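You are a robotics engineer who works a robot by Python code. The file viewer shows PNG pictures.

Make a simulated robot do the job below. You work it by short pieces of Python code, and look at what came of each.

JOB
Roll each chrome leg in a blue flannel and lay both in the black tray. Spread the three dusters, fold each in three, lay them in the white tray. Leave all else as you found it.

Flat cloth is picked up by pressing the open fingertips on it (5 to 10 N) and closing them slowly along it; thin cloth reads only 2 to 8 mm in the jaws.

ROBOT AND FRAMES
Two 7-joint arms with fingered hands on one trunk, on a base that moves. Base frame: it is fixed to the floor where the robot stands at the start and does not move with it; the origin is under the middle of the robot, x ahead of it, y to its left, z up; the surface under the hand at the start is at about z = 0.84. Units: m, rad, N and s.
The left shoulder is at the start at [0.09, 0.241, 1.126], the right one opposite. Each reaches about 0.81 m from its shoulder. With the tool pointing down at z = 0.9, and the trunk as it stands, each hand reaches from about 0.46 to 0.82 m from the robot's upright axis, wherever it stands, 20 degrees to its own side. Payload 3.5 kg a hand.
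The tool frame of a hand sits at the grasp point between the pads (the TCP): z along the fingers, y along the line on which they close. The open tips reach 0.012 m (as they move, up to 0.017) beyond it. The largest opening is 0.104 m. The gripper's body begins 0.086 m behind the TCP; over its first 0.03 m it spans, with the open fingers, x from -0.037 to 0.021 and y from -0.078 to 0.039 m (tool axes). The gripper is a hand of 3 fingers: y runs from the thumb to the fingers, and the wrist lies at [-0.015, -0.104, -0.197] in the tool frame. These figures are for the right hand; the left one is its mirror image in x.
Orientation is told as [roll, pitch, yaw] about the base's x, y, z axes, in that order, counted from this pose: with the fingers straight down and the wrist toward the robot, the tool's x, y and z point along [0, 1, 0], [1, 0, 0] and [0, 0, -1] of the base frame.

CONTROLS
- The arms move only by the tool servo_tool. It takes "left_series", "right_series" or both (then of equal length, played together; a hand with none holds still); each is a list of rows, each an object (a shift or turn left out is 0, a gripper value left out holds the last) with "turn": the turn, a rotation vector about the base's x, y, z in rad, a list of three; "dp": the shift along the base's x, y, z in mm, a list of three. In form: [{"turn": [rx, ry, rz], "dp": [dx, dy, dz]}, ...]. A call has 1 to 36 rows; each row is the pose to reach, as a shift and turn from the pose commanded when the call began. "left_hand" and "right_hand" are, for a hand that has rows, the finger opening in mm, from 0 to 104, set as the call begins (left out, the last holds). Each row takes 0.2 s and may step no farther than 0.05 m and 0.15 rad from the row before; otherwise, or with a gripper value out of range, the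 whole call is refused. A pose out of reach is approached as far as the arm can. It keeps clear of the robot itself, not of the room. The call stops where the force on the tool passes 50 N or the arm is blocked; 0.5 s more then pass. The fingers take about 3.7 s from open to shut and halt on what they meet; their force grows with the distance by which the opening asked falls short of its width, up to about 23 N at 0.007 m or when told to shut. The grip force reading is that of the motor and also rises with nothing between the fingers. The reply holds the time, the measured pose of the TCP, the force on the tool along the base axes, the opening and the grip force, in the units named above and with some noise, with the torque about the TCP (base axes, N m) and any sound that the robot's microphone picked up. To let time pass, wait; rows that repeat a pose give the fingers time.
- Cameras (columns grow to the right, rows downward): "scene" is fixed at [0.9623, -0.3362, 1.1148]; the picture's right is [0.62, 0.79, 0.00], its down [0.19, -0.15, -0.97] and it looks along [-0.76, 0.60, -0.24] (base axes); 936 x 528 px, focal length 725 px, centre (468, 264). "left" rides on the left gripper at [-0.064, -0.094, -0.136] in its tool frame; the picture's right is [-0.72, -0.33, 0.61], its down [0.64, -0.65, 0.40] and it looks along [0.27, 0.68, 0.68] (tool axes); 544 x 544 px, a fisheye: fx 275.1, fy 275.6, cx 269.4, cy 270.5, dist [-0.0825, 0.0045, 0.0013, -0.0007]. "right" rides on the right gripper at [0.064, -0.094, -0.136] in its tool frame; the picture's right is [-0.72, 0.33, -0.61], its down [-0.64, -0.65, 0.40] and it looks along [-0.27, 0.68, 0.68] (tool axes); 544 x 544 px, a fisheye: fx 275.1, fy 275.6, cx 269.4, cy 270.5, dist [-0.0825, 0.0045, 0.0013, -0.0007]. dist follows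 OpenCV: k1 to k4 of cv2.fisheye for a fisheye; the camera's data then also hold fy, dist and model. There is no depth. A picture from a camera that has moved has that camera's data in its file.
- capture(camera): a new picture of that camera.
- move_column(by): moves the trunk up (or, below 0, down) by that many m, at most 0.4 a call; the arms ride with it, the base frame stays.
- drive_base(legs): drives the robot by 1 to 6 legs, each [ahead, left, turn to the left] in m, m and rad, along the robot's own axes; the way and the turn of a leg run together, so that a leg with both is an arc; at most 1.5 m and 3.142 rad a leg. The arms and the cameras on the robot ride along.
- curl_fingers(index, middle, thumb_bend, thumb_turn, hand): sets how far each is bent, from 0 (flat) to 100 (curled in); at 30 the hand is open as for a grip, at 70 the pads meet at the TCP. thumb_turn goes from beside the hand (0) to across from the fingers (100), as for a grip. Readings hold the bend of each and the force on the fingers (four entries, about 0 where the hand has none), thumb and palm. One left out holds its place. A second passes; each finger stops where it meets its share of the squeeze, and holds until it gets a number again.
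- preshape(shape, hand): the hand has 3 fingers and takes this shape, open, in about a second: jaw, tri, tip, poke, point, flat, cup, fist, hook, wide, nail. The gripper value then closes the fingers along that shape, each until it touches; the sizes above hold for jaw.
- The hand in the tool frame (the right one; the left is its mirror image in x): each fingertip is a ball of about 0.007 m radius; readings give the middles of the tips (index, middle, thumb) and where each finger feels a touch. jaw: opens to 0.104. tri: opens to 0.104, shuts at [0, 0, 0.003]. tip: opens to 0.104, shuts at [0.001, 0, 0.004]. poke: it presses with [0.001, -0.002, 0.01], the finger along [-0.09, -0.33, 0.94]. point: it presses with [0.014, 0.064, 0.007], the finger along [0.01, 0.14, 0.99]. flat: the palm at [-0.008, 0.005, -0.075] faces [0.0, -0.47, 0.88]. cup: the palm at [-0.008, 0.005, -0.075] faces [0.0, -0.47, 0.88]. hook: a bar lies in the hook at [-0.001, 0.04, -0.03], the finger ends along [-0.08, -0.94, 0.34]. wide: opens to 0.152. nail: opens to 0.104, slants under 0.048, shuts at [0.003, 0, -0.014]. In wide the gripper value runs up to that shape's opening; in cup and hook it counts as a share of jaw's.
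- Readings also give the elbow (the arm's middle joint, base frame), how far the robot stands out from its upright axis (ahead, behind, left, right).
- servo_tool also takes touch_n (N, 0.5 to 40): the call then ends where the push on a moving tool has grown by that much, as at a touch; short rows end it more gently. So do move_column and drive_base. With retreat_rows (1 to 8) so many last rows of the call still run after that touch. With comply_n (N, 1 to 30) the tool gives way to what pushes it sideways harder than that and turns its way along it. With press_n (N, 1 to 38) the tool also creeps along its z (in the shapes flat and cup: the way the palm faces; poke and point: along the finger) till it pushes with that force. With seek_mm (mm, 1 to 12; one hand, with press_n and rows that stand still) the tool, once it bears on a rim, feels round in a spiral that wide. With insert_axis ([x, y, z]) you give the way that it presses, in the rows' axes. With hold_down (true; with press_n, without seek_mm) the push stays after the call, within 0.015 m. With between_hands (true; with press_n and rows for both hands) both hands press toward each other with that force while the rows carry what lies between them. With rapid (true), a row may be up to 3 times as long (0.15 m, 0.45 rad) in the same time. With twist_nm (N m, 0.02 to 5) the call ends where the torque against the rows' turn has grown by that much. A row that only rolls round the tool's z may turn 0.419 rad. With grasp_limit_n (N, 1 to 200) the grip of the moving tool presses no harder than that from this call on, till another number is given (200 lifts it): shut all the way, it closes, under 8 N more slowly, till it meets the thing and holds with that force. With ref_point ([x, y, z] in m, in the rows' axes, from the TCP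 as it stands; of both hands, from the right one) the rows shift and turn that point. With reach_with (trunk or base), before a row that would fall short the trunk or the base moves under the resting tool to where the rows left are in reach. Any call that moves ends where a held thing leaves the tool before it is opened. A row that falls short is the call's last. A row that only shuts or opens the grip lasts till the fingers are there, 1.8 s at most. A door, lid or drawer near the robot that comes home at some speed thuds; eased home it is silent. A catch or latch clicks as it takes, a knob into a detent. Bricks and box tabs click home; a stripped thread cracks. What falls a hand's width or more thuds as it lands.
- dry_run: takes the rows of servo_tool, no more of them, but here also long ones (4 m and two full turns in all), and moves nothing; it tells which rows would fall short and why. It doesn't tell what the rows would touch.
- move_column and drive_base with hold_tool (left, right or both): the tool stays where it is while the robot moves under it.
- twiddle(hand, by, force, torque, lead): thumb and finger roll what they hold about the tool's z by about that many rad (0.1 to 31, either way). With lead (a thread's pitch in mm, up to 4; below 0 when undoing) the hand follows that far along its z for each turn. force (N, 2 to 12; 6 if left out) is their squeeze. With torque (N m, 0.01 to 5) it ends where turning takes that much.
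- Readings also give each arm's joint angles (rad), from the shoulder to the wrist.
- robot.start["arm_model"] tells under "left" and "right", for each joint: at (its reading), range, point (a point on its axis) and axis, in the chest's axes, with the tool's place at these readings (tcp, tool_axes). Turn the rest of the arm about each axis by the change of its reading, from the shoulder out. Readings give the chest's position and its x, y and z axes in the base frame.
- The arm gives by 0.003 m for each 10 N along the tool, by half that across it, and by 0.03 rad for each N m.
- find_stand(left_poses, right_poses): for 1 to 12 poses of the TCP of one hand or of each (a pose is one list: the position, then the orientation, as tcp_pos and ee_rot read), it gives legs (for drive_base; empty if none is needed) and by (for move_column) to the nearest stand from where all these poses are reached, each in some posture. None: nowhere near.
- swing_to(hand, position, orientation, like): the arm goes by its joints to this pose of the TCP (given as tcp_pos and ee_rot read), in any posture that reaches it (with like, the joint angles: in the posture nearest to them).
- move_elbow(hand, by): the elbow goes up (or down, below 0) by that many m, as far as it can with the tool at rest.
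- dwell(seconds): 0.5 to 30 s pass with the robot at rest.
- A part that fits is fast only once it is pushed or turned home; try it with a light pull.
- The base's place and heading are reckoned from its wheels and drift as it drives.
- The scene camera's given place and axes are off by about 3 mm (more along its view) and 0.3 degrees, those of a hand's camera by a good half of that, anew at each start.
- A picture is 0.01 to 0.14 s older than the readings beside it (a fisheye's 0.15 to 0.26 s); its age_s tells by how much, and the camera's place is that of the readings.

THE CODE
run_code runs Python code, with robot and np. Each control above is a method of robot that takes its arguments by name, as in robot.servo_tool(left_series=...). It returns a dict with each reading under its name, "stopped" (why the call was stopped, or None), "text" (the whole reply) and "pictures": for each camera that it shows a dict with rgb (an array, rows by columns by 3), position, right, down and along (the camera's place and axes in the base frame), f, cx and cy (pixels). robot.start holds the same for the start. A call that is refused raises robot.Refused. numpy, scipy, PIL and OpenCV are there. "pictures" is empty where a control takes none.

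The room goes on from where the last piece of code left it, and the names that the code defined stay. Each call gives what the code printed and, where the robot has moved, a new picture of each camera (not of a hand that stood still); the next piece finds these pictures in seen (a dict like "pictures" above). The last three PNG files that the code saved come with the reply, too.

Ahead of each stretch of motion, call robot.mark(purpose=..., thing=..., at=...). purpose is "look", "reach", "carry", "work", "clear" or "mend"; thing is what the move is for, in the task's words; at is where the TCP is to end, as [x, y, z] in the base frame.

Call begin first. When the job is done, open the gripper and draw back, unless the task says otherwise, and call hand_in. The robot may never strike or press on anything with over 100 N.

Request:
begin()

```text
The code runs in /workdir/runs/start0.
time_s: 0.0
left_tcp_pos: [0.3631, 0.4204, 0.977]
left_ee_rot: [-0.002, -0.003, 0.005]
left_force: [0.0, 0.0, 0.0]
left_wrist_torque: [0.0, 0.0, 0.0]
left_opening: 0.1036
left_grasp_force: 0.0
left_shape: jaw
left_bend: [30.0, 30.0, 30.0, 97.0]
left_finger forces: [0.1, 0.0, 0.0, 0.0, 0.0, 0.0]
left_fingertips: [[-0.0065, 0.0581, 0.0032], [0.0109, 0.0586, 0.0039], [0.0005, -0.059, 0.0024]]
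left_joint angles: [-0.162, 1.028, 0.935, 2.412, 1.279, -1.688, 0.379]
left_elbow: [0.059, 0.511, 0.992]
right_tcp_pos: [0.4487, 0.0256, 1.0751]
right_ee_rot: [0.0, 0.0, 0.003]
right_force: [0.0, 0.0, 0.0]
right_wrist_torque: [0.0, 0.0, 0.0]
right_opening: 0.1036
right_grasp_force: 0.2
right_shape: jaw
right_bend: [30.0, 30.0, 30.0, 97.0]
right_finger forces: [0.0, 0.1, 0.1, 0.0, 0.0, 0.0]
right_fingertips: [[0.0065, 0.0586, 0.0034], [-0.0108, 0.0591, 0.0036], [-0.0001, -0.0594, 0.0024]]
right_joint angles: [2.185, 0.185, -1.466, 1.895, -1.766, 1.696, -1.459]
right_elbow: [0.365, -0.268, 1.251]
trunk travel left (down, up): [-0.224, 0.531]
robot x, y, heading: [0.0001, 0.0021, -0.002]
stands out: [0.52, 0.24, 0.58, 0.32]
chest position: [0.0709, -0.0, 1.1296]
chest axes: [[0.9804, 0.0, -0.1968], [0.0, 1.0, 0.0], [0.1968, 0.0, 0.9804]]
at 0 s; pictures: scene, right, left
```

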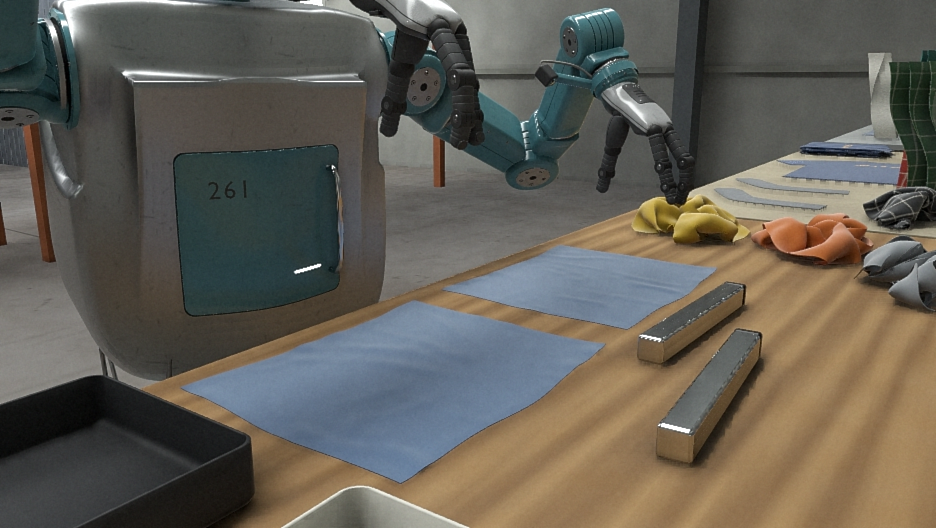

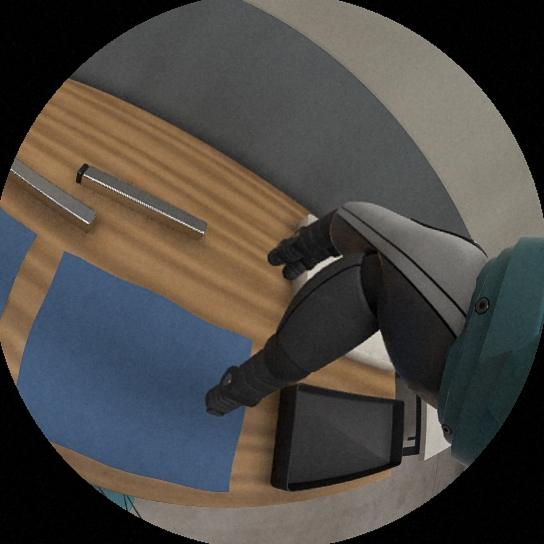

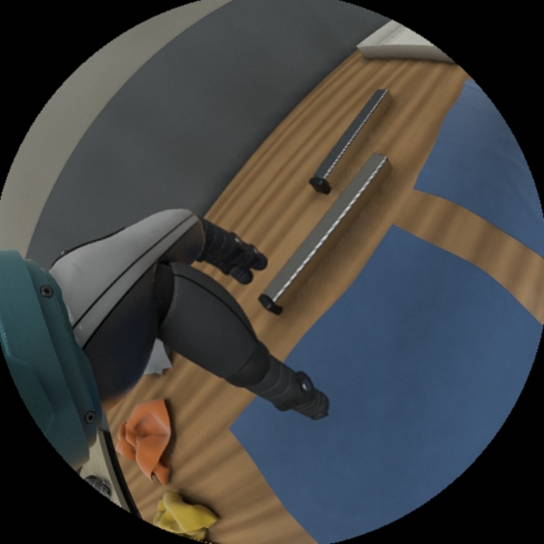

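```python
import numpy as np, cv2, os
from PIL import Image
print(robot.start.keys())
P0=robot.start['pictures']
for k,v in P0.items():
    print(k,{a:(b if a!='rgb' else b.shape) for a,b in v.items()})
print(robot.start['arm_model'])
print(os.getcwd())
print([m for m in dir(robot) if not m.startswith('_')])
```

```text
dict_keys(['stopped', 'text', 'time_s', 'left_tcp_pos', 'left_ee_rot', 'left_force', 'left_wrist_torque', 'left_opening', 'left_grasp_force', 'left_shape', 'left_bend', 'left_finger forces', 'left_fingertips', 'left_joint angles', 'left_elbow', 'right_tcp_pos', 'right_ee_rot', 'right_force', 'right_wrist_torque', 'right_opening', 'right_grasp_force', 'right_shape', 'right_bend', 'right_finger forces', 'right_fingertips', 'right_joint angles', 'right_elbow', 'trunk travel left (down, up)', 'robot x, y, heading', 'stands out', 'chest position', 'chest axes', 'pictures', 'arm_model'])
scene {'position': array([ 0.9623, -0.3362,  1.1148]), 'right': array([0.6174, 0.7867, 0.    ]), 'down': array([ 0.1906, -0.1496, -0.9702]), 'along': array([-0.7632,  0.599 , -0.2423]), 'f': 725.3, 'cx': 468.0, 'cy': 264.0, 'age_s': 0.101, 'rgb': (528, 936, 3)}
right {'position': array([0.353 , 0.0892, 1.2099]), 'right': array([ 0.3282, -0.7186,  0.613 ]), 'down': array([-0.6508, -0.6424, -0.4047]), 'along': array([ 0.6847, -0.2662, -0.6785]), 'f': 275.1, 'cx': 269.4, 'cy': 270.5, 'fy': 275.6, 'dist': array([-0.0825,  0.0045,  0.0013, -0.0007]), 'model': 'fisheye', 'age_s': 0.215, 'rgb': (544, 544, 3)}
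left {'position': array([0.2691, 0.3573, 1.1129]), 'right': array([-0.3201, -0.7223, -0.613 ]), 'down': array([-0.6554,  0.6361, -0.4072]), 'along': array([ 0.6841,  0.2715, -0.677 ]), 'f': 275.1, 'cx': 269.4, 'cy': 270.5, 'fy': 275.6, 'dist': array([-0.0825,  0.0045,  0.0013, -0.0007]), 'model': 'fisheye', 'age_s': 0.215, 'rgb': (544, 544, 3)}
{'left': {'at': [-0.16197, 1.02852, 0.93602, 2.41257, 1.27968, -1.68704, 0.37874], 'range': [[-1.15192, 2.96706], [-0.40143, 2.56563], [-2.56563, 2.56563], [0.03491, 2.51327], [-2.86234, 2.86234], [-2.00713, 2.00713], [-3.00197, 3.00197]], 'point': [[0.02, 0.1735, 0.0], [0.02, 0.2405, 0.0], [0.0125, 0.318, -0.0461], [0.0149, 0.5108, -0.1368], [0.0751, 0.5038, -0.0655], [0.1747, 0.4353, 0.0802], [0.2159, 0.4354, 0.0438]], 'axis': [[0.0, -1.0, 0.0], [0.9869, 0.0, -0.1613], [0.0832, -0.8565, 0.5094], [0.7128, -0.306, -0.6311], [-0.526, 0.3619, -0.7696], [-0.2398, -0.9313, -0.2741], [-0.7495, -0.0019, 0.662]], 'slides': [False, False, False, False, False, False, False], 'tcp': [0.3166, 0.4204, -0.0921], 'tool_axes': [[-0.0054, 1.0, -0.0033], [0.9798, 0.006, 0.2001], [0.2001, -0.0022, -0.9798]]}, 'right': {'at': [2.18585, 0.18553, -1.4666, 1.89543, -1.76697, 1.69698, -1.4584], 'range': [[-1.15192, 2.96706], [-0.40143, 2.56563], [-2.56563, 2.56563], [0.03491, 2.51327], [-2.86234, 2.86234], [-2.00713, 2.00713], [-3.00197, 3.00197]], 'point': [[0.02, -0.1735, 0.0], [0.02, -0.2405, 0.0], [0.0926, -0.2572, 0.0513], [0.2647, -0.2681, 0.1765], [0.2721, -0.1764, 0.1937], [0.2398, 0.0102, 0.1937], [0.2809, 0.0103, 0.1572]], 'axis': [[0.0, -1.0, 0.0], [0.577, 0.0, -0.8168], [0.8027, -0.1845, 0.5671], [-0.5895, -0.1022, 0.8013], [-0.1709, 0.9853, 0.0], [-0.6594, -0.1144, -0.743], [0.7478, 0.002, -0.664]], 'slides': [False, False, False, False, False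, False, False], 'tcp': [0.3811, 0.0256, 0.021], 'tool_axes': [[-0.003, 1.0, -0.0004], [0.9803, 0.003, 0.1976], [0.1976, 0.0002, -0.9803]]}}
/workdir/runs/start0
['Refused', 'start']
at 0 s; pictures: none, as the robot has not moved
```

```python
ZT=0.84
def ray(c,u,v):
    if c.get('model')=='fisheye':
        K=np.array([[c['f'],0,c['cx']],[0,c['fy'],c['cy']],[0,0,1.]])
        x=(u-c['cx'])/c['f']; y=(v-c['cy'])/c['fy']
        td=np.hypot(x,y); k=c['dist']; th=td
        for _ in range(30):
            t2=th*th
            f=th*(1+k[0]*t2+k[1]*t2**2+k[2]*t2**3+k[3]*t2**4)-td
            df=1+3*k[0]*t2+5*k[1]*t2**2+7*k[2]*t2**3+9*k[3]*t2**4
            th-=f/df
        s=np.sin(th)/max(td,1e-9)
        d=np.array([x*s,y*s,np.cos(th)])
    else:
        d=np.array([(u-c['cx'])/c['f'],(v-c['cy'])/c['f'],1.])
    w=d[0]*np.array(c['right'])+d[1]*np.array(c['down'])+d[2]*np.array(c['along'])
    return w/np.linalg.norm(w)
def onz(c,u,v,z=None):
    z=ZT if z is None else z
    r=ray(c,u,v); p=np.array(c['position']); return p+r*(z-p[2])/r[2]
def proj(c,P):
    P=np.asarray(P,float); D=P-np.array(c['position'])
    x=D@np.array(c['right']); y=D@np.array(c['down']); z=D@np.array(c['along'])
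    if c.get('model')=='fisheye':
        r=np.hypot(x,y); th=np.arctan2(r,z); k=c['dist']; t2=th*th
        td=th*(1+k[0]*t2+k[1]*t2**2+k[2]*t2**3+k[3]*t2**4)
        td=np.where(th>1.45,10,td)
        s=td/np.maximum(r,1e-9)
        return np.stack([c['cx']+c['f']*x*s,c['cy']+c['fy']*y*s],-1)
    z=np.where(z>1e-3,z,1e-3)
    return np.stack([c['cx']+c['f']*x/z,c['cy']+c['f']*y/z],-1)
def tri(*obs):
    A=np.zeros((3,3));b=np.zeros(3);L=[]
    for c,u,v in obs:
        r=ray(c,u,v);p=np.array(c['position']);M=np.eye(3)-np.outer(r,r);A+=M;b+=M@p;L.append((M,p))
    X=np.linalg.solve(A,b)
    return X,[round(float(np.linalg.norm(M@(X-p))),4) for M,p in L]
def ortho(c,xr=(0.2,0.9),yr=(-0.6,0.9),z=None,res=0.001,grid=0.05,name=None):
    z=ZT if z is None else z
    xs=np.arange(xr[1],xr[0],-res); ys=np.arange(yr[1],yr[0],-res)
    X,Y=np.meshgrid(xs,ys,indexing='ij')
    uv=proj(c,np.stack([X,Y,np.full_like(X,z)],-1)).astype(np.float32)
    im=cv2.remap(np.ascontiguousarray(c['rgb']),uv[...,0],uv[...,1],cv2.INTER_CUBIC)
    if grid:
        ov=im.copy()
        for x in np.arange(np.ceil(xr[0]/grid)*grid,xr[1],grid):
            r=int(round((xr[1]-x)/res)); cv2.line(ov,(0,r),(im.shape[1],r),(255,255,255),1)
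        for y in np.arange(np.ceil(yr[0]/grid)*grid,yr[1],grid):
            r=int(round((yr[1]-y)/res)); cv2.line(ov,(r,0),(r,im.shape[0]),(255,255,255),1)
        im=cv2.addWeighted(im,0.78,ov,0.22,0)
        for x in np.arange(np.ceil(xr[0]/grid)*grid,xr[1],grid):
            r=int(round((xr[1]-x)/res)); cv2.putText(im,'%.2f'%x,(0,r+4),0,0.4,(255,255,0),1)
        for y in np.arange(np.ceil(yr[0]/grid)*grid,yr[1],grid):
            r=int(round((yr[1]-y)/res)); cv2.putText(im,'%.2f'%y,(r-14,12),0,0.4,(255,255,0),1)
    if name: Image.fromarray(im).save(name)
    return im
def crop(c,u0,v0,u1,v1,s=3,name='crop.png'):
    im=cv2.resize(c['rgb'][v0:v1,u0:u1],None,fx=s,fy=s,interpolation=cv2.INTER_CUBIC)
    if name: Image.fromarray(im).save(name)
    return im
for k in P0: ortho(P0[k],xr=(0.15,0.95),yr=(-0.6,0.95),name='o_%s.png'%k)
```

```text
at 0 s; pictures: o_scene.png, o_right.png, o_left.png
```

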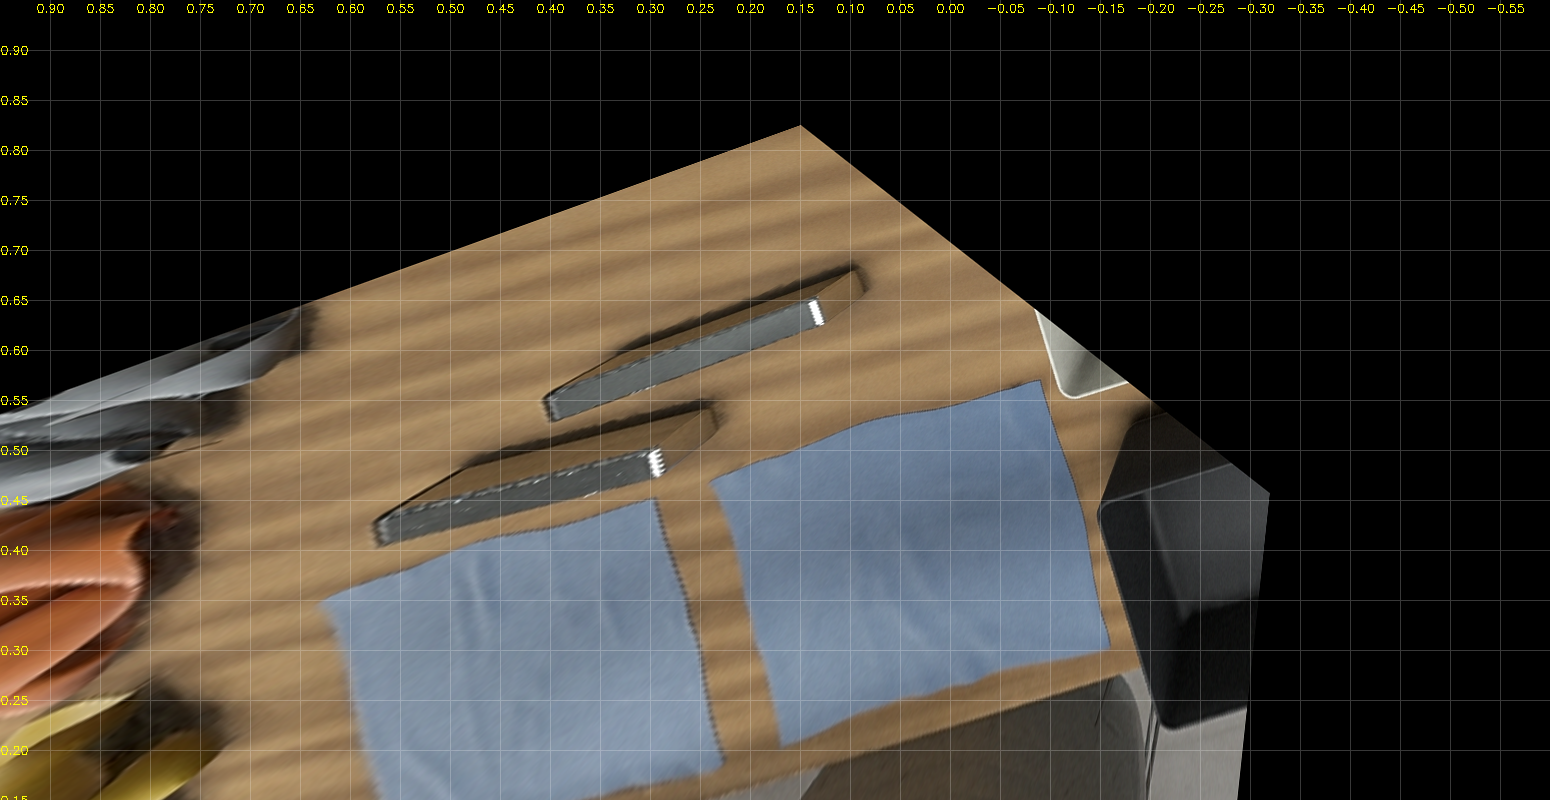

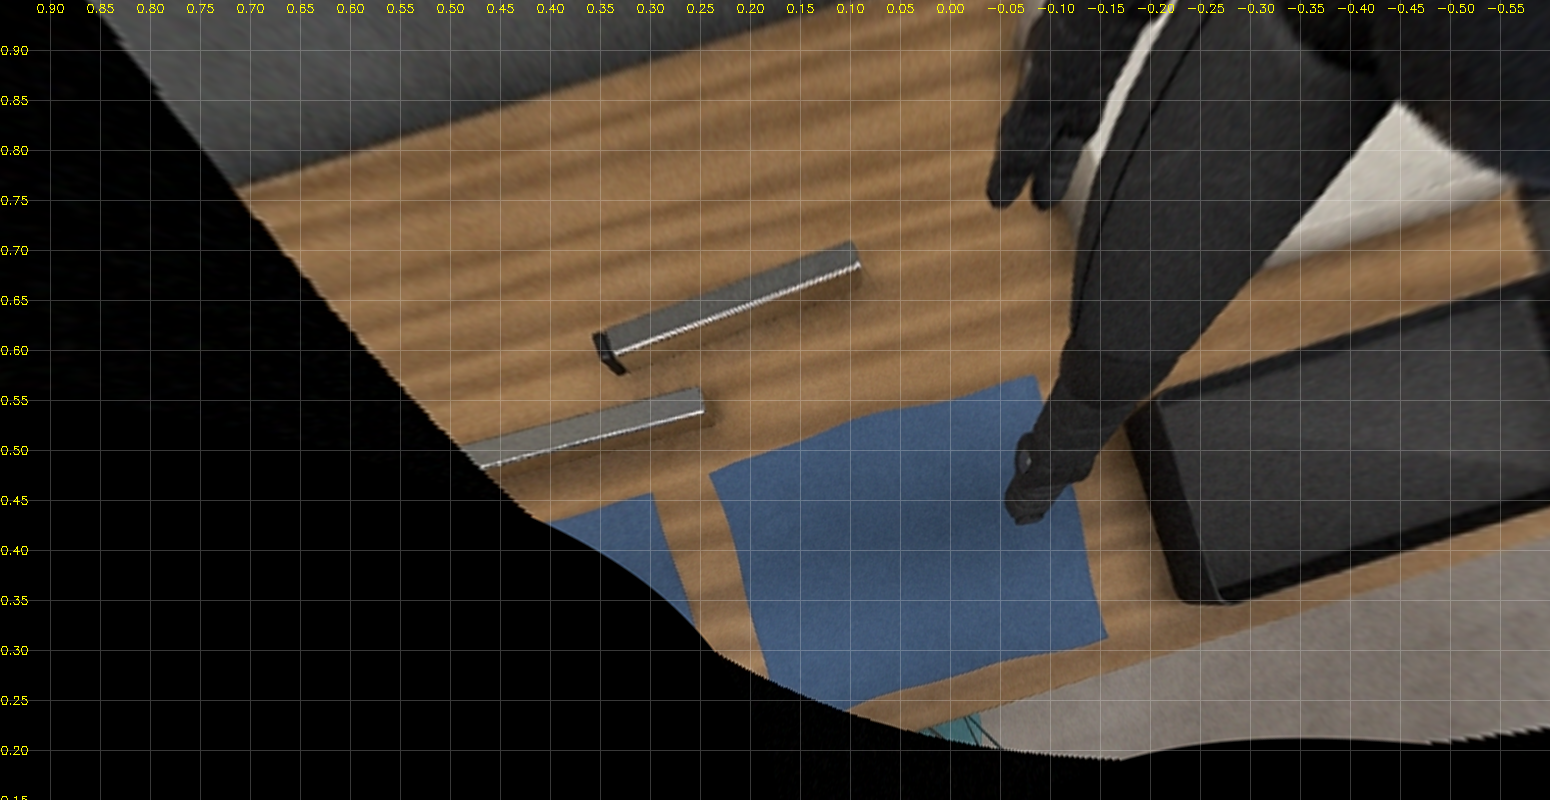

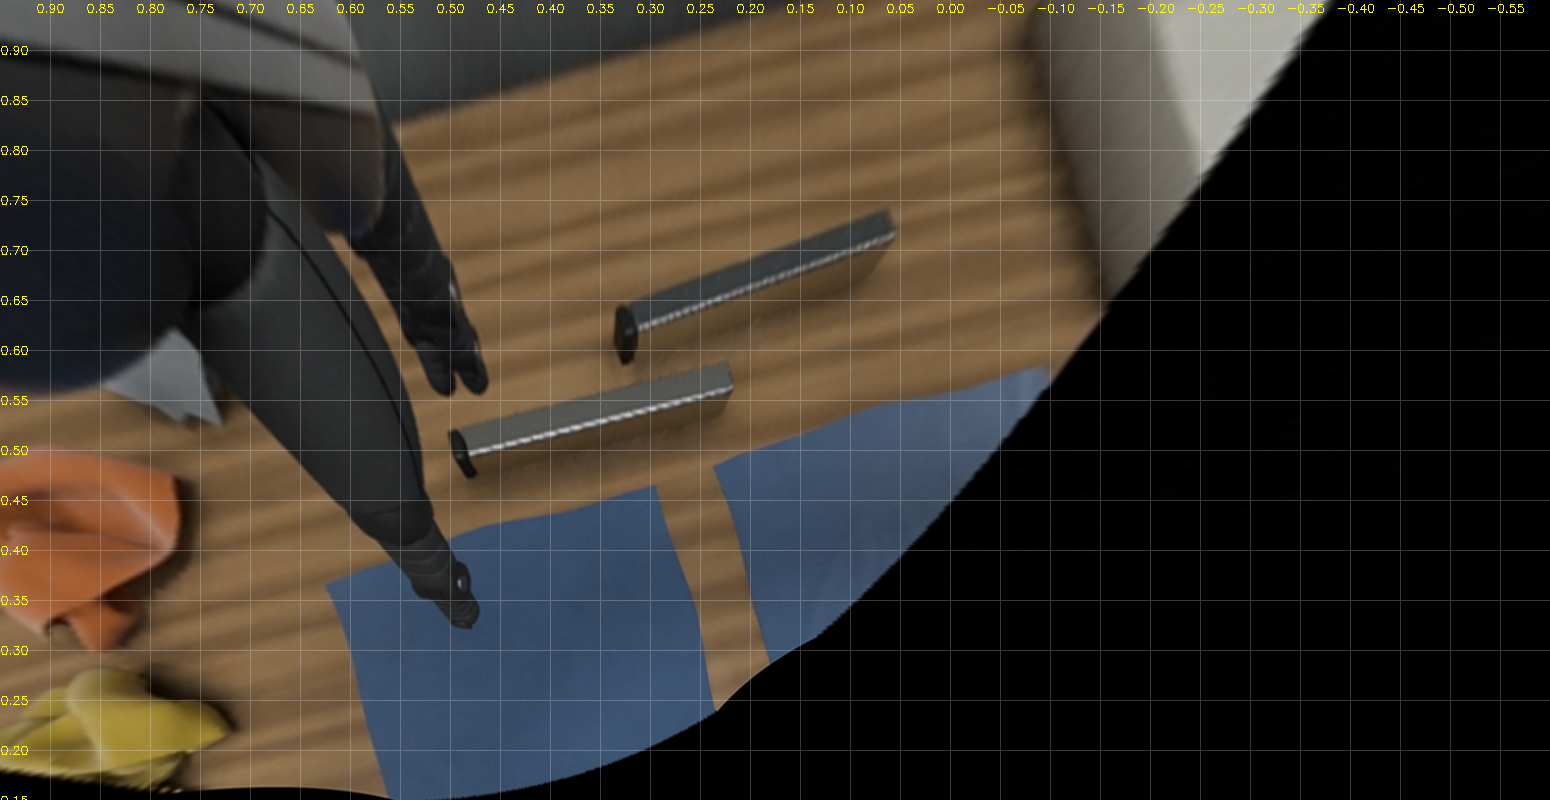

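```python
crop(P0['scene'],420,170,936,480,3,'a.png')
crop(P0['right'],0,120,440,520,3,'b.png')
crop(P0['left'],80,0,544,544,2.5,'c.png')
```

```text
at 0 s; pictures: a.png, b.png, c.png
```

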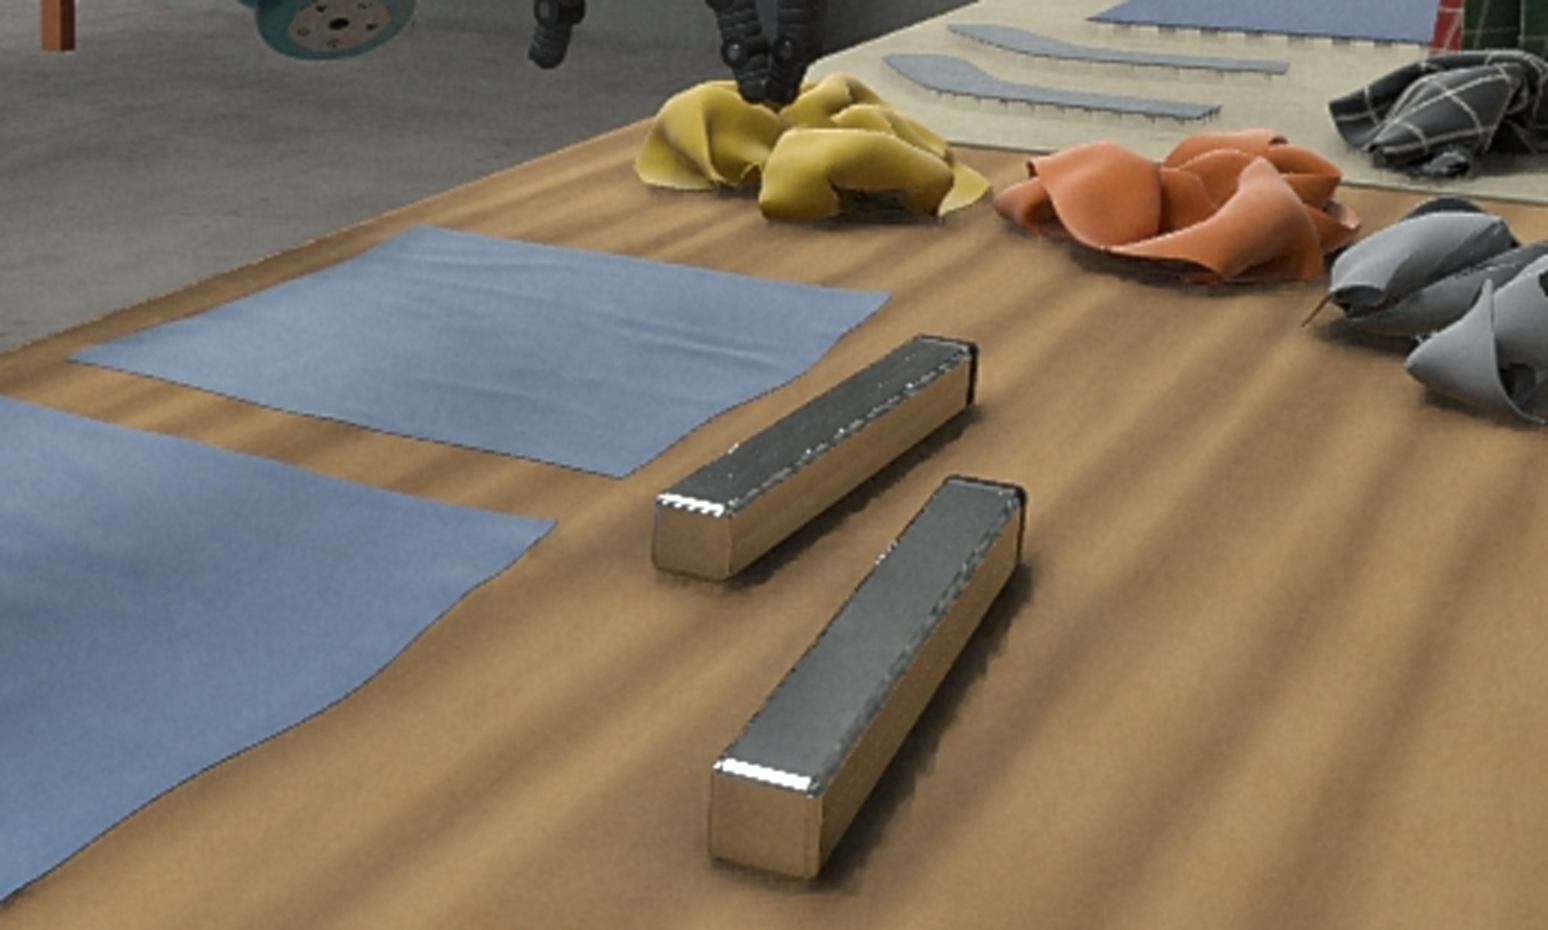

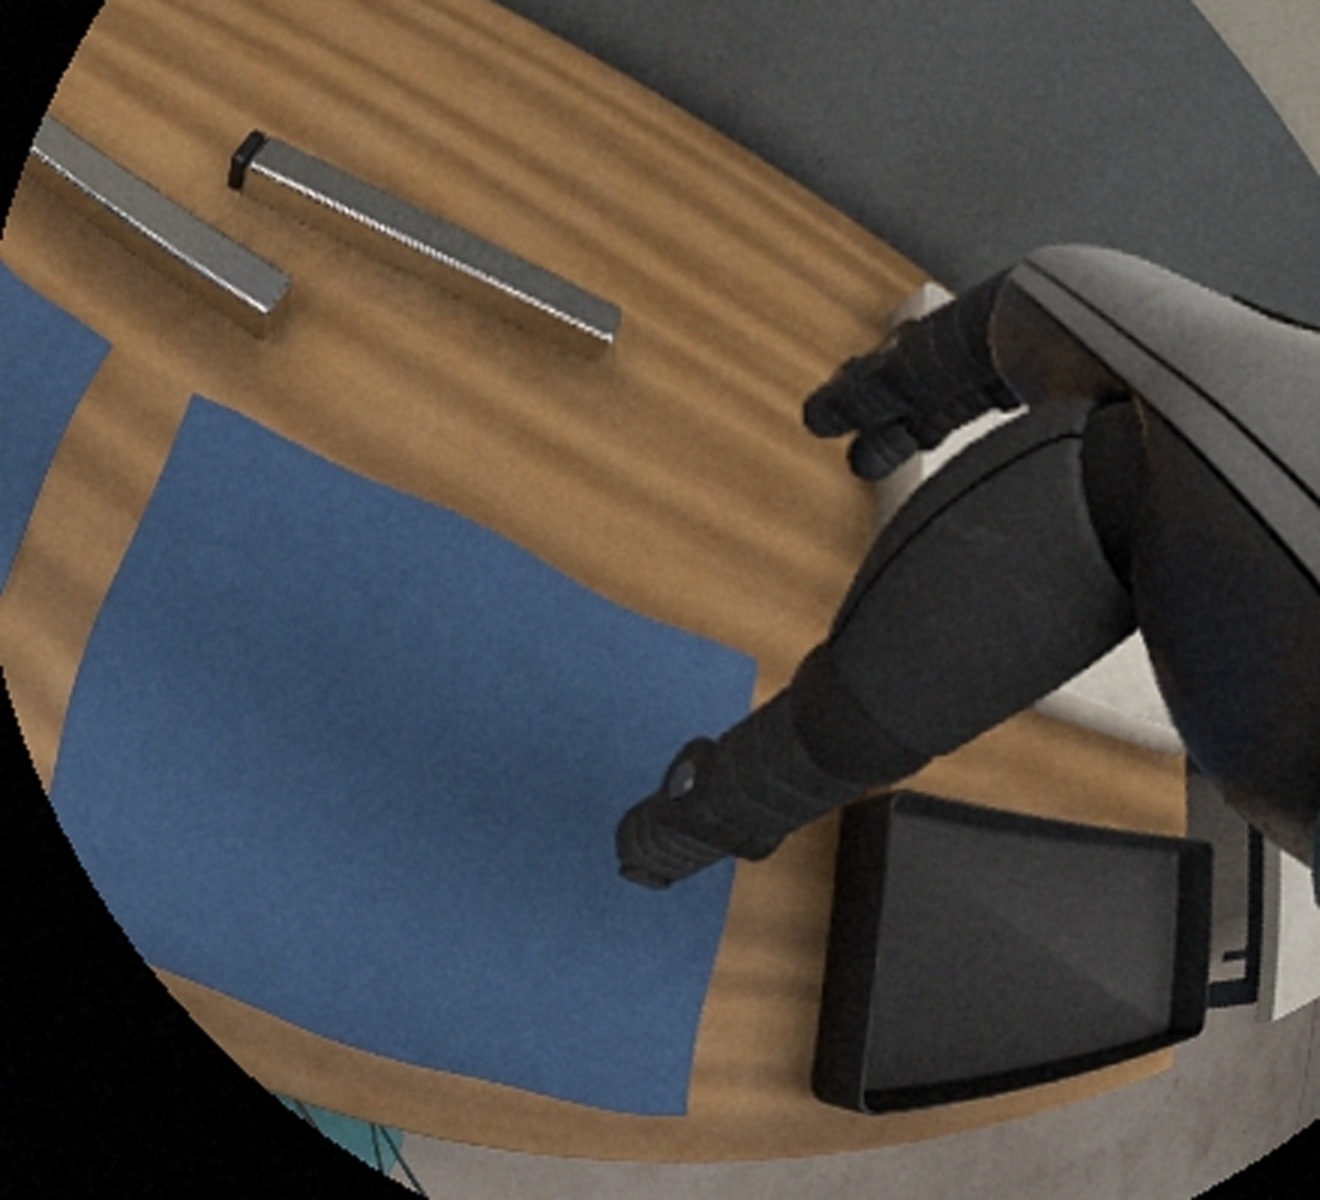

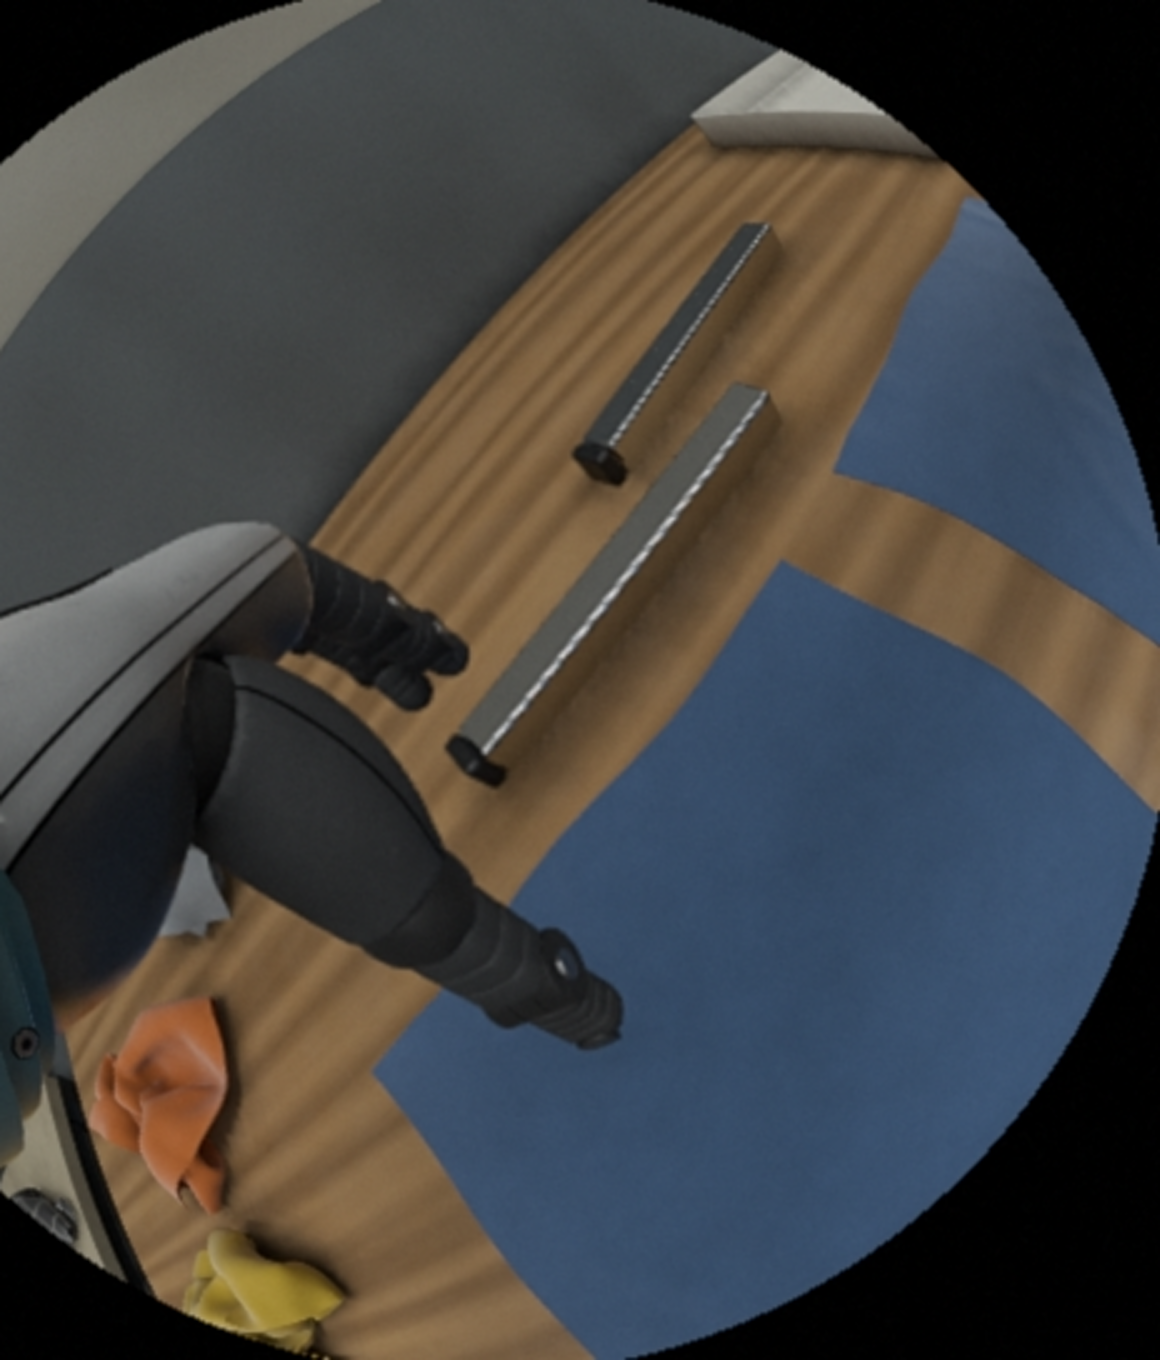

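```python
S,Rr,Lf=P0['scene'],P0['right'],P0['left']
sa=lambda u,v:(S,420+(u+.5)/3-.5,170+(v+.5)/3-.5)
rb=lambda u,v:(Rr,(u+.5)/3-.5,120+(v+.5)/3-.5)
lc=lambda u,v:(Lf,80+(u+.5)/2.5-.5,(v+.5)/2.5-.5)
np.set_printoptions(precision=4,suppress=True,linewidth=160)
print('F1 far-left',tri(sa(557,521),rb(193,394),lc(833,472)))
print('F2 far-right',tri(sa(625,478),rb(112,345),lc(782,561)))
print('F2 far-left',tri(sa(892,294),lc(373,1072)))
print('F1 far-right',tri((S,401,483),rb(757,660),lc(966,197)))
print('F1 near-right',tri((S,181,387),rb(688,1115)))
print('legA(far) top near-right',tri(sa(714,765),rb(610,342),lc(770,226)))
print('legA top far-right',tri(sa(820,790),rb(621,308),lc(745,223)))
print('legB top near-right',tri(sa(657,497),rb(268,312),lc(768,394)))
print('legB top far-right',tri(sa(732,510),rb(291,283),lc(737,383)))
print('legA cap top near',tri(sa(947,478),rb(233,160),lc(592,447)))
print('legA cap top far',tri(sa(1026,487),rb(256,130),lc(576,448)))
print('legB cap top near',tri(sa(917,337),lc(470,752)))
print('legB cap top far',tri(sa(977,343),lc(450,738)))
print('black tray rim far-left',tri((S,250,436),rb(897,797)))
print('black tray rim near-left',tri((S,100,377),rb(866,1107)))
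```

```text
F1 far-left (array([0.4756, 0.2383, 0.8443]), [0.0039, 0.0014, 0.004])
F2 far-right (array([0.4579, 0.2954, 0.8435]), [0.003, 0.0015, 0.0034])
F2 far-left (array([0.3608, 0.616 , 0.8456]), [0.0023, 0.0023])
F1 far-right (array([ 0.5761, -0.0869,  0.8421]), [0.0048, 0.0036, 0.0039])
F1 near-right (array([ 0.3126, -0.1597,  0.8423]), [0.002, 0.002])
legA(far) top near-right (array([0.6593, 0.0885, 0.8675]), [0.0048, 0.0015, 0.0043])
legA top far-right (array([0.6836, 0.0961, 0.8684]), [0.004, 0.0022, 0.0034])
legB top near-right (array([0.5247, 0.232 , 0.8689]), [0.0045, 0.0011, 0.0037])
legB top far-right (array([0.5477, 0.2375, 0.8688]), [0.0017, 0.0019, 0.0032])
legA cap top near (array([0.5741, 0.3244, 0.8726]), [0.006, 0.0049, 0.0094])
legA cap top far (array([0.5961, 0.333 , 0.8709]), [0.0027, 0.0024, 0.0032])
legB cap top near (array([0.4693, 0.4689, 0.8733]), [0.0044, 0.0044])
legB cap top far (array([0.489 , 0.4789, 0.8717]), [0.002, 0.002])
black tray rim far-left (array([ 0.5277, -0.1761,  0.8858]), [0.0028, 0.0028])
black tray rim near-left (array([ 0.3499, -0.2323,  0.884 ]), [0.0008, 0.0008])
at 0 s; pictures: none, as the robot has not moved
```

```python
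ZT=0.842
a=onz(S,143,388);b=onz(S,636,211);print(a,b,np.degrees(np.arctan2(a[0]-b[0],b[1]-a[1])))
a=onz(*rb(500,0));b=onz(*rb(925,280));print(a,b,np.degrees(np.arctan2(b[0]-a[0],a[1]-b[1])))
TH=np.radians(15.5)
EU=np.array([np.cos(TH),np.sin(TH),0]);EV=np.array([-np.sin(TH),np.cos(TH),0]);EZ=np.array([0,0,1.])
def W(u,v,z): return u*EU+v*EV+z*EZ
def T(p): p=np.asarray(p); return np.array([p@EU,p@EV,p[2]])
def orthoT(c,ur=(0.15,0.98),vr=(-0.8,1.0),z=None,res=0.0012,grid=0.05,name=None,gain=1.0):
    z=ZT if z is None else z
    xs=np.arange(ur[1],ur[0],-res); ys=np.arange(vr[1],vr[0],-res)
    X,Y=np.meshgrid(xs,ys,indexing='ij')
    Pw=X[...,None]*EU+Y[...,None]*EV+z*EZ
    uv=proj(c,Pw).astype(np.float32)
    im=cv2.remap(np.ascontiguousarray(c['rgb']),uv[...,0],uv[...,1],cv2.INTER_CUBIC)
    if gain!=1: im=np.clip(im*float(gain),0,255).astype(np.uint8)
    if grid:
        ov=im.copy()
        gx=np.arange(np.ceil(ur[0]/grid)*grid,ur[1],grid); gy=np.arange(np.ceil(vr[0]/grid)*grid,vr[1],grid)
        for x in gx:
            r=int(round((ur[1]-x)/res)); cv2.line(ov,(0,r),(im.shape[1],r),(255,255,255),1)
        for y in gy:
            r=int(round((vr[1]-y)/res)); cv2.line(ov,(r,0),(r,im.shape[0]),(255,255,255),1)
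        im=cv2.addWeighted(im,0.78,ov,0.22,0)
        for x in gx:
            r=int(round((ur[1]-x)/res)); cv2.putText(im,'%.2f'%x,(0,r+4),0,0.38,(255,255,0),1)
        for y in gy:
            r=int(round((vr[1]-y)/res)); cv2.putText(im,'%.2f'%y,(r-14,12),0,0.36,(255,255,0),1)
    if name: Image.fromarray(im).save(name)
    return im
for k in P0: orthoT(P0[k],name='o_%s.png'%k)
```

```text
[ 0.2891 -0.1886  0.842 ] [-0.0469  0.9246  0.842 ] 16.798330034435814
[0.8737 0.3593 0.842 ] [ 0.9899 -0.0804  0.842 ] 14.806243087947676
at 0 s; pictures: o_scene.png, o_right.png, o_left.png
```

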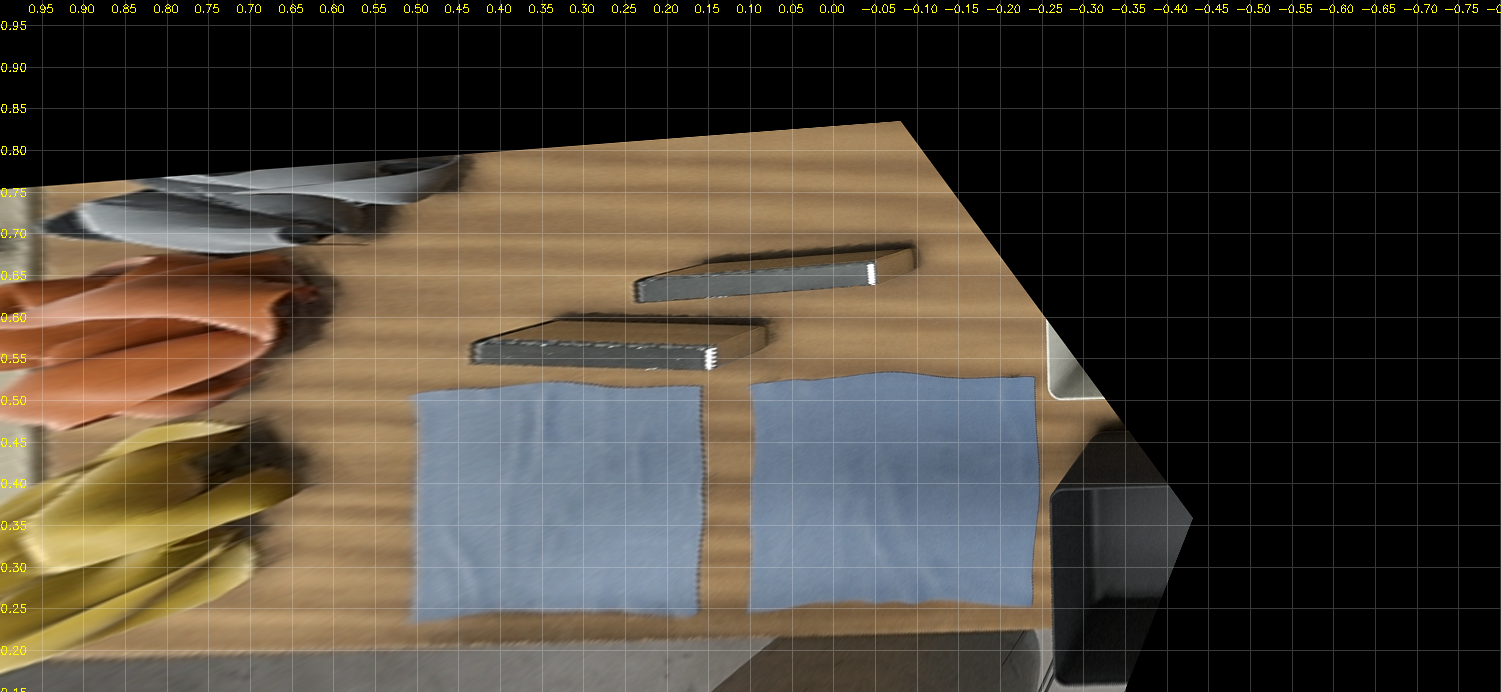

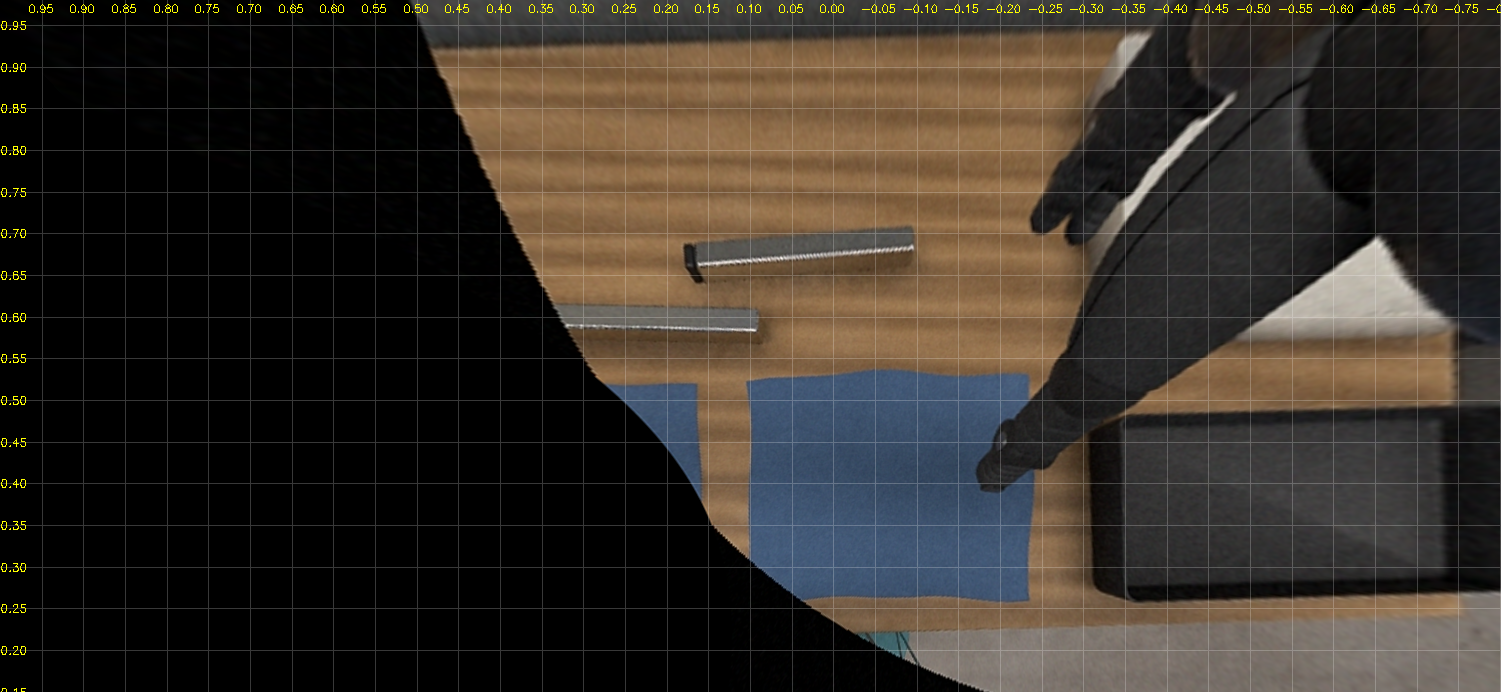

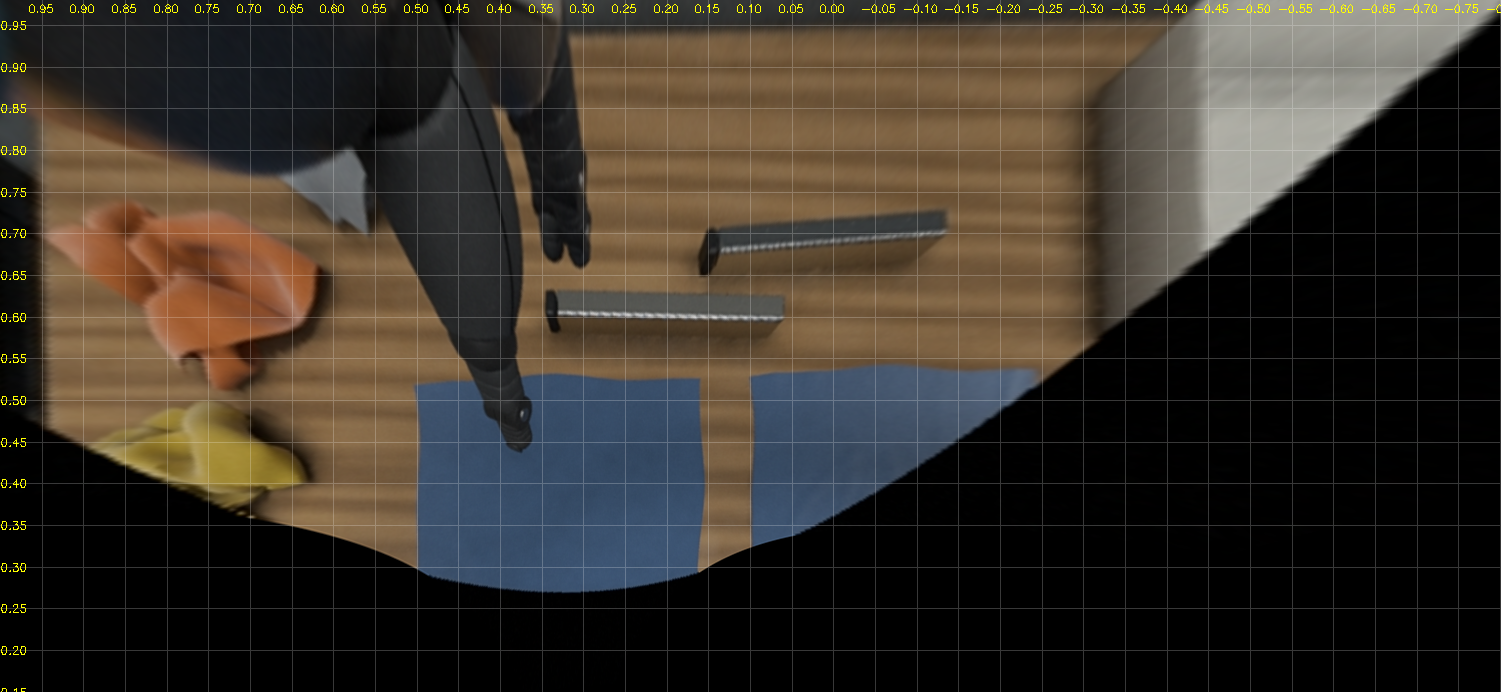

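```python
from scipy.spatial.transform import Rotation as Rot, Slerp
from scipy.optimize import least_squares
TH=np.radians(17.0)
EU=np.array([np.cos(TH),np.sin(TH),0]);EV=np.array([-np.sin(TH),np.cos(TH),0])
R0=np.array([[0,1,0],[1,0,0],[0,0,-1.]]).T
def Rrpy(rpy): return Rot.from_euler('xyz',rpy).as_matrix()@R0
def rpyR(R): return Rot.from_matrix(R@R0.T).as_euler('xyz')
def RT(yaw=0,pitch=0,roll=0):
    # orientation in table axes, degrees
    return Rot.from_euler('z',TH).as_matrix()@Rot.from_euler('xyz',np.radians([roll,pitch,yaw])).as_matrix()@R0
AM=robot.start['arm_model']
def rotm(a,t):
    K=np.array([[0,-a[2],a[1]],[a[2],0,-a[0]],[-a[1],a[0],0]]);return np.eye(3)+np.sin(t)*K+(1-np.cos(t))*K@K
def fk(h,q,full=False):
    m=AM[h];R=np.eye(3);t=np.zeros(3);pts=[];axs=[]
    for i in range(7):
        a=np.array(m['axis'][i]);a=a/np.linalg.norm(a);p=np.array(m['point'][i])
        pts.append(R@p+t);axs.append(R@a)
        Ri=rotm(a,q[i]-m['at'][i]);ti=p-Ri@p
        t=R@ti+t;R=R@Ri
    P=R@np.array(m['tcp'])+t;Rt=R@np.array(m['tool_axes']).T
    return (P,Rt,np.array(pts),np.array(axs)) if full else (P,Rt)
def ik(h,P,R,q0,it=60):
    rg=np.array(AM[h]['range']);q=np.array(q0,float)
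    for _ in range(it):
        p,r,pts,axs=fk(h,q,True)
        e=np.r_[P-p,0.3*Rot.from_matrix(R@r.T).as_rotvec()]
        if np.linalg.norm(e)<2e-4:break
        J=np.r_[np.cross(axs,p-pts).T,0.3*axs.T]
        w=np.ones(7)
        for _2 in range(2):
            Jw=J*w
            dq=w*(Jw.T@np.linalg.solve(Jw@Jw.T+1e-4*np.eye(6),e))
            bad=((q+dq>rg[:,1]-.03)&(dq>0))|((q+dq<rg[:,0]+.03)&(dq<0))
            if not bad.any():break
            w[bad]=0.05
        dq*=min(1,0.4/max(np.abs(dq).max(),1e-9))
        q=np.clip(q+dq,rg[:,0]+.03,rg[:,1]-.03)
    return q,np.linalg.norm(e)
CP=np.array(robot.start['chest position']);CA=np.array(robot.start['chest axes']).T
print(CA)
for h in('left','right'):
    p,r,pts,axs=fk(h,robot.start[h+'_joint angles'],True);print(CP+CA@p,rpyR(CA@r));print((CP+pts@CA.T))
qs={'left':robot.start['left_joint angles'],'right':robot.start['right_joint angles']}
for dz in (0,0.1,0.2):
  for h,sg in(('left',1),('right',-1)):
    for y in (0.0,0.1,0.2):
        s=''
        for x in np.arange(0.3,0.95,0.05):
            q,e=ik(h,CA.T@(np.array([x,sg*y,0.85-dz])-CP),CA.T@R0,qs[h])
            s+=' %.2f'%x if e<1e-3 else '  -- '
        print(dz,h,y,s)
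```

```text
[[ 0.9804  0.      0.1968]
 [ 0.      1.      0.    ]
 [-0.1968  0.      0.9804]]
[0.363  0.4205 0.9765] [-0.0026 -0.0016  0.007 ]
[[0.0905 0.1735 1.1257]
 [0.0905 0.2405 1.1257]
 [0.0741 0.318  1.0819]
 [0.0585 0.5107 0.9924]
 [0.1317 0.5038 1.0504]
 [0.2581 0.4354 1.1736]
 [0.2913 0.4355 1.1297]]
[0.4483 0.026  1.075 ] [0.001  0.001  0.0044]
[[ 0.0905 -0.1735  1.1257]
 [ 0.0905 -0.2405  1.1257]
 [ 0.1718 -0.2572  1.1616]
 [ 0.3653 -0.2679  1.2503]
 [ 0.3759 -0.1762  1.2658]
 [ 0.3442  0.0103  1.2723]
 [ 0.3772  0.0105  1.2283]]
0 left 0.0  0.30 0.35 0.40 0.45 0.50 0.55 0.60 0.65  --   --   --   --   -- 
0 left 0.1   --   --  0.40 0.45 0.50 0.55 0.60 0.65 0.70 0.75  --   --   -- 
0 left 0.2   --   --   --  0.45 0.50 0.55 0.60 0.65 0.70 0.75  --   --   -- 
0 right 0.0  0.30 0.35 0.40 0.45 0.50 0.55 0.60 0.65 0.70  --   --   --   -- 
0 right 0.1   --   --  0.40 0.45 0.50 0.55 0.60 0.65 0.70 0.75  --   --   -- 
0 right 0.2   --   --   --  0.45 0.50 0.55 0.60 0.65 0.70 0.75  --   --   -- 
0.1 left 0.0  0.30 0.35 0.40 0.45 0.50 0.55 0.60 0.65 0.70  --   --   --   -- 
0.1 left 0.1   --  0.35 0.40 0.45 0.50 0.55 0.60 0.65 0.70  --   --   --   -- 
0.1 left 0.2   --   --  0.40 0.45 0.50 0.55 0.60 0.65 0.70 0.75  --   --   -- 
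0.1 right 0.0  0.30 0.35 0.40 0.45 0.50 0.55 0.60 0.65 0.70  --   --   --   -- 
0.1 right 0.1  0.30 0.35 0.40 0.45 0.50 0.55 0.60 0.65 0.70  --   --   --   -- 
0.1 right 0.2   --   --   --  0.45 0.50 0.55 0.60 0.65 0.70 0.75  --   --   -- 
0.2 left 0.0  0.30 0.35 0.40 0.45 0.50 0.55 0.60 0.65  --   --   --   --   -- 
0.2 left 0.1  0.30 0.35 0.40 0.45 0.50 0.55 0.60 0.65  --   --   --   --   -- 
0.2 left 0.2  0.30 0.35 0.40 0.45 0.50 0.55 0.60 0.65 0.70  --   --   --   -- 
0.2 right 0.0  0.30 0.35 0.40 0.45 0.50 0.55 0.60 0.65  --   --   --   --   -- 
0.2 right 0.1   --   --  0.40 0.45 0.50 0.55 0.60 0.65  --   --   --   --   -- 
0.2 right 0.2   --   --   --   --   --  0.55 0.60 0.65 0.70  --   --   --   --
at 0 s; pictures: none, as the robot has not moved
```

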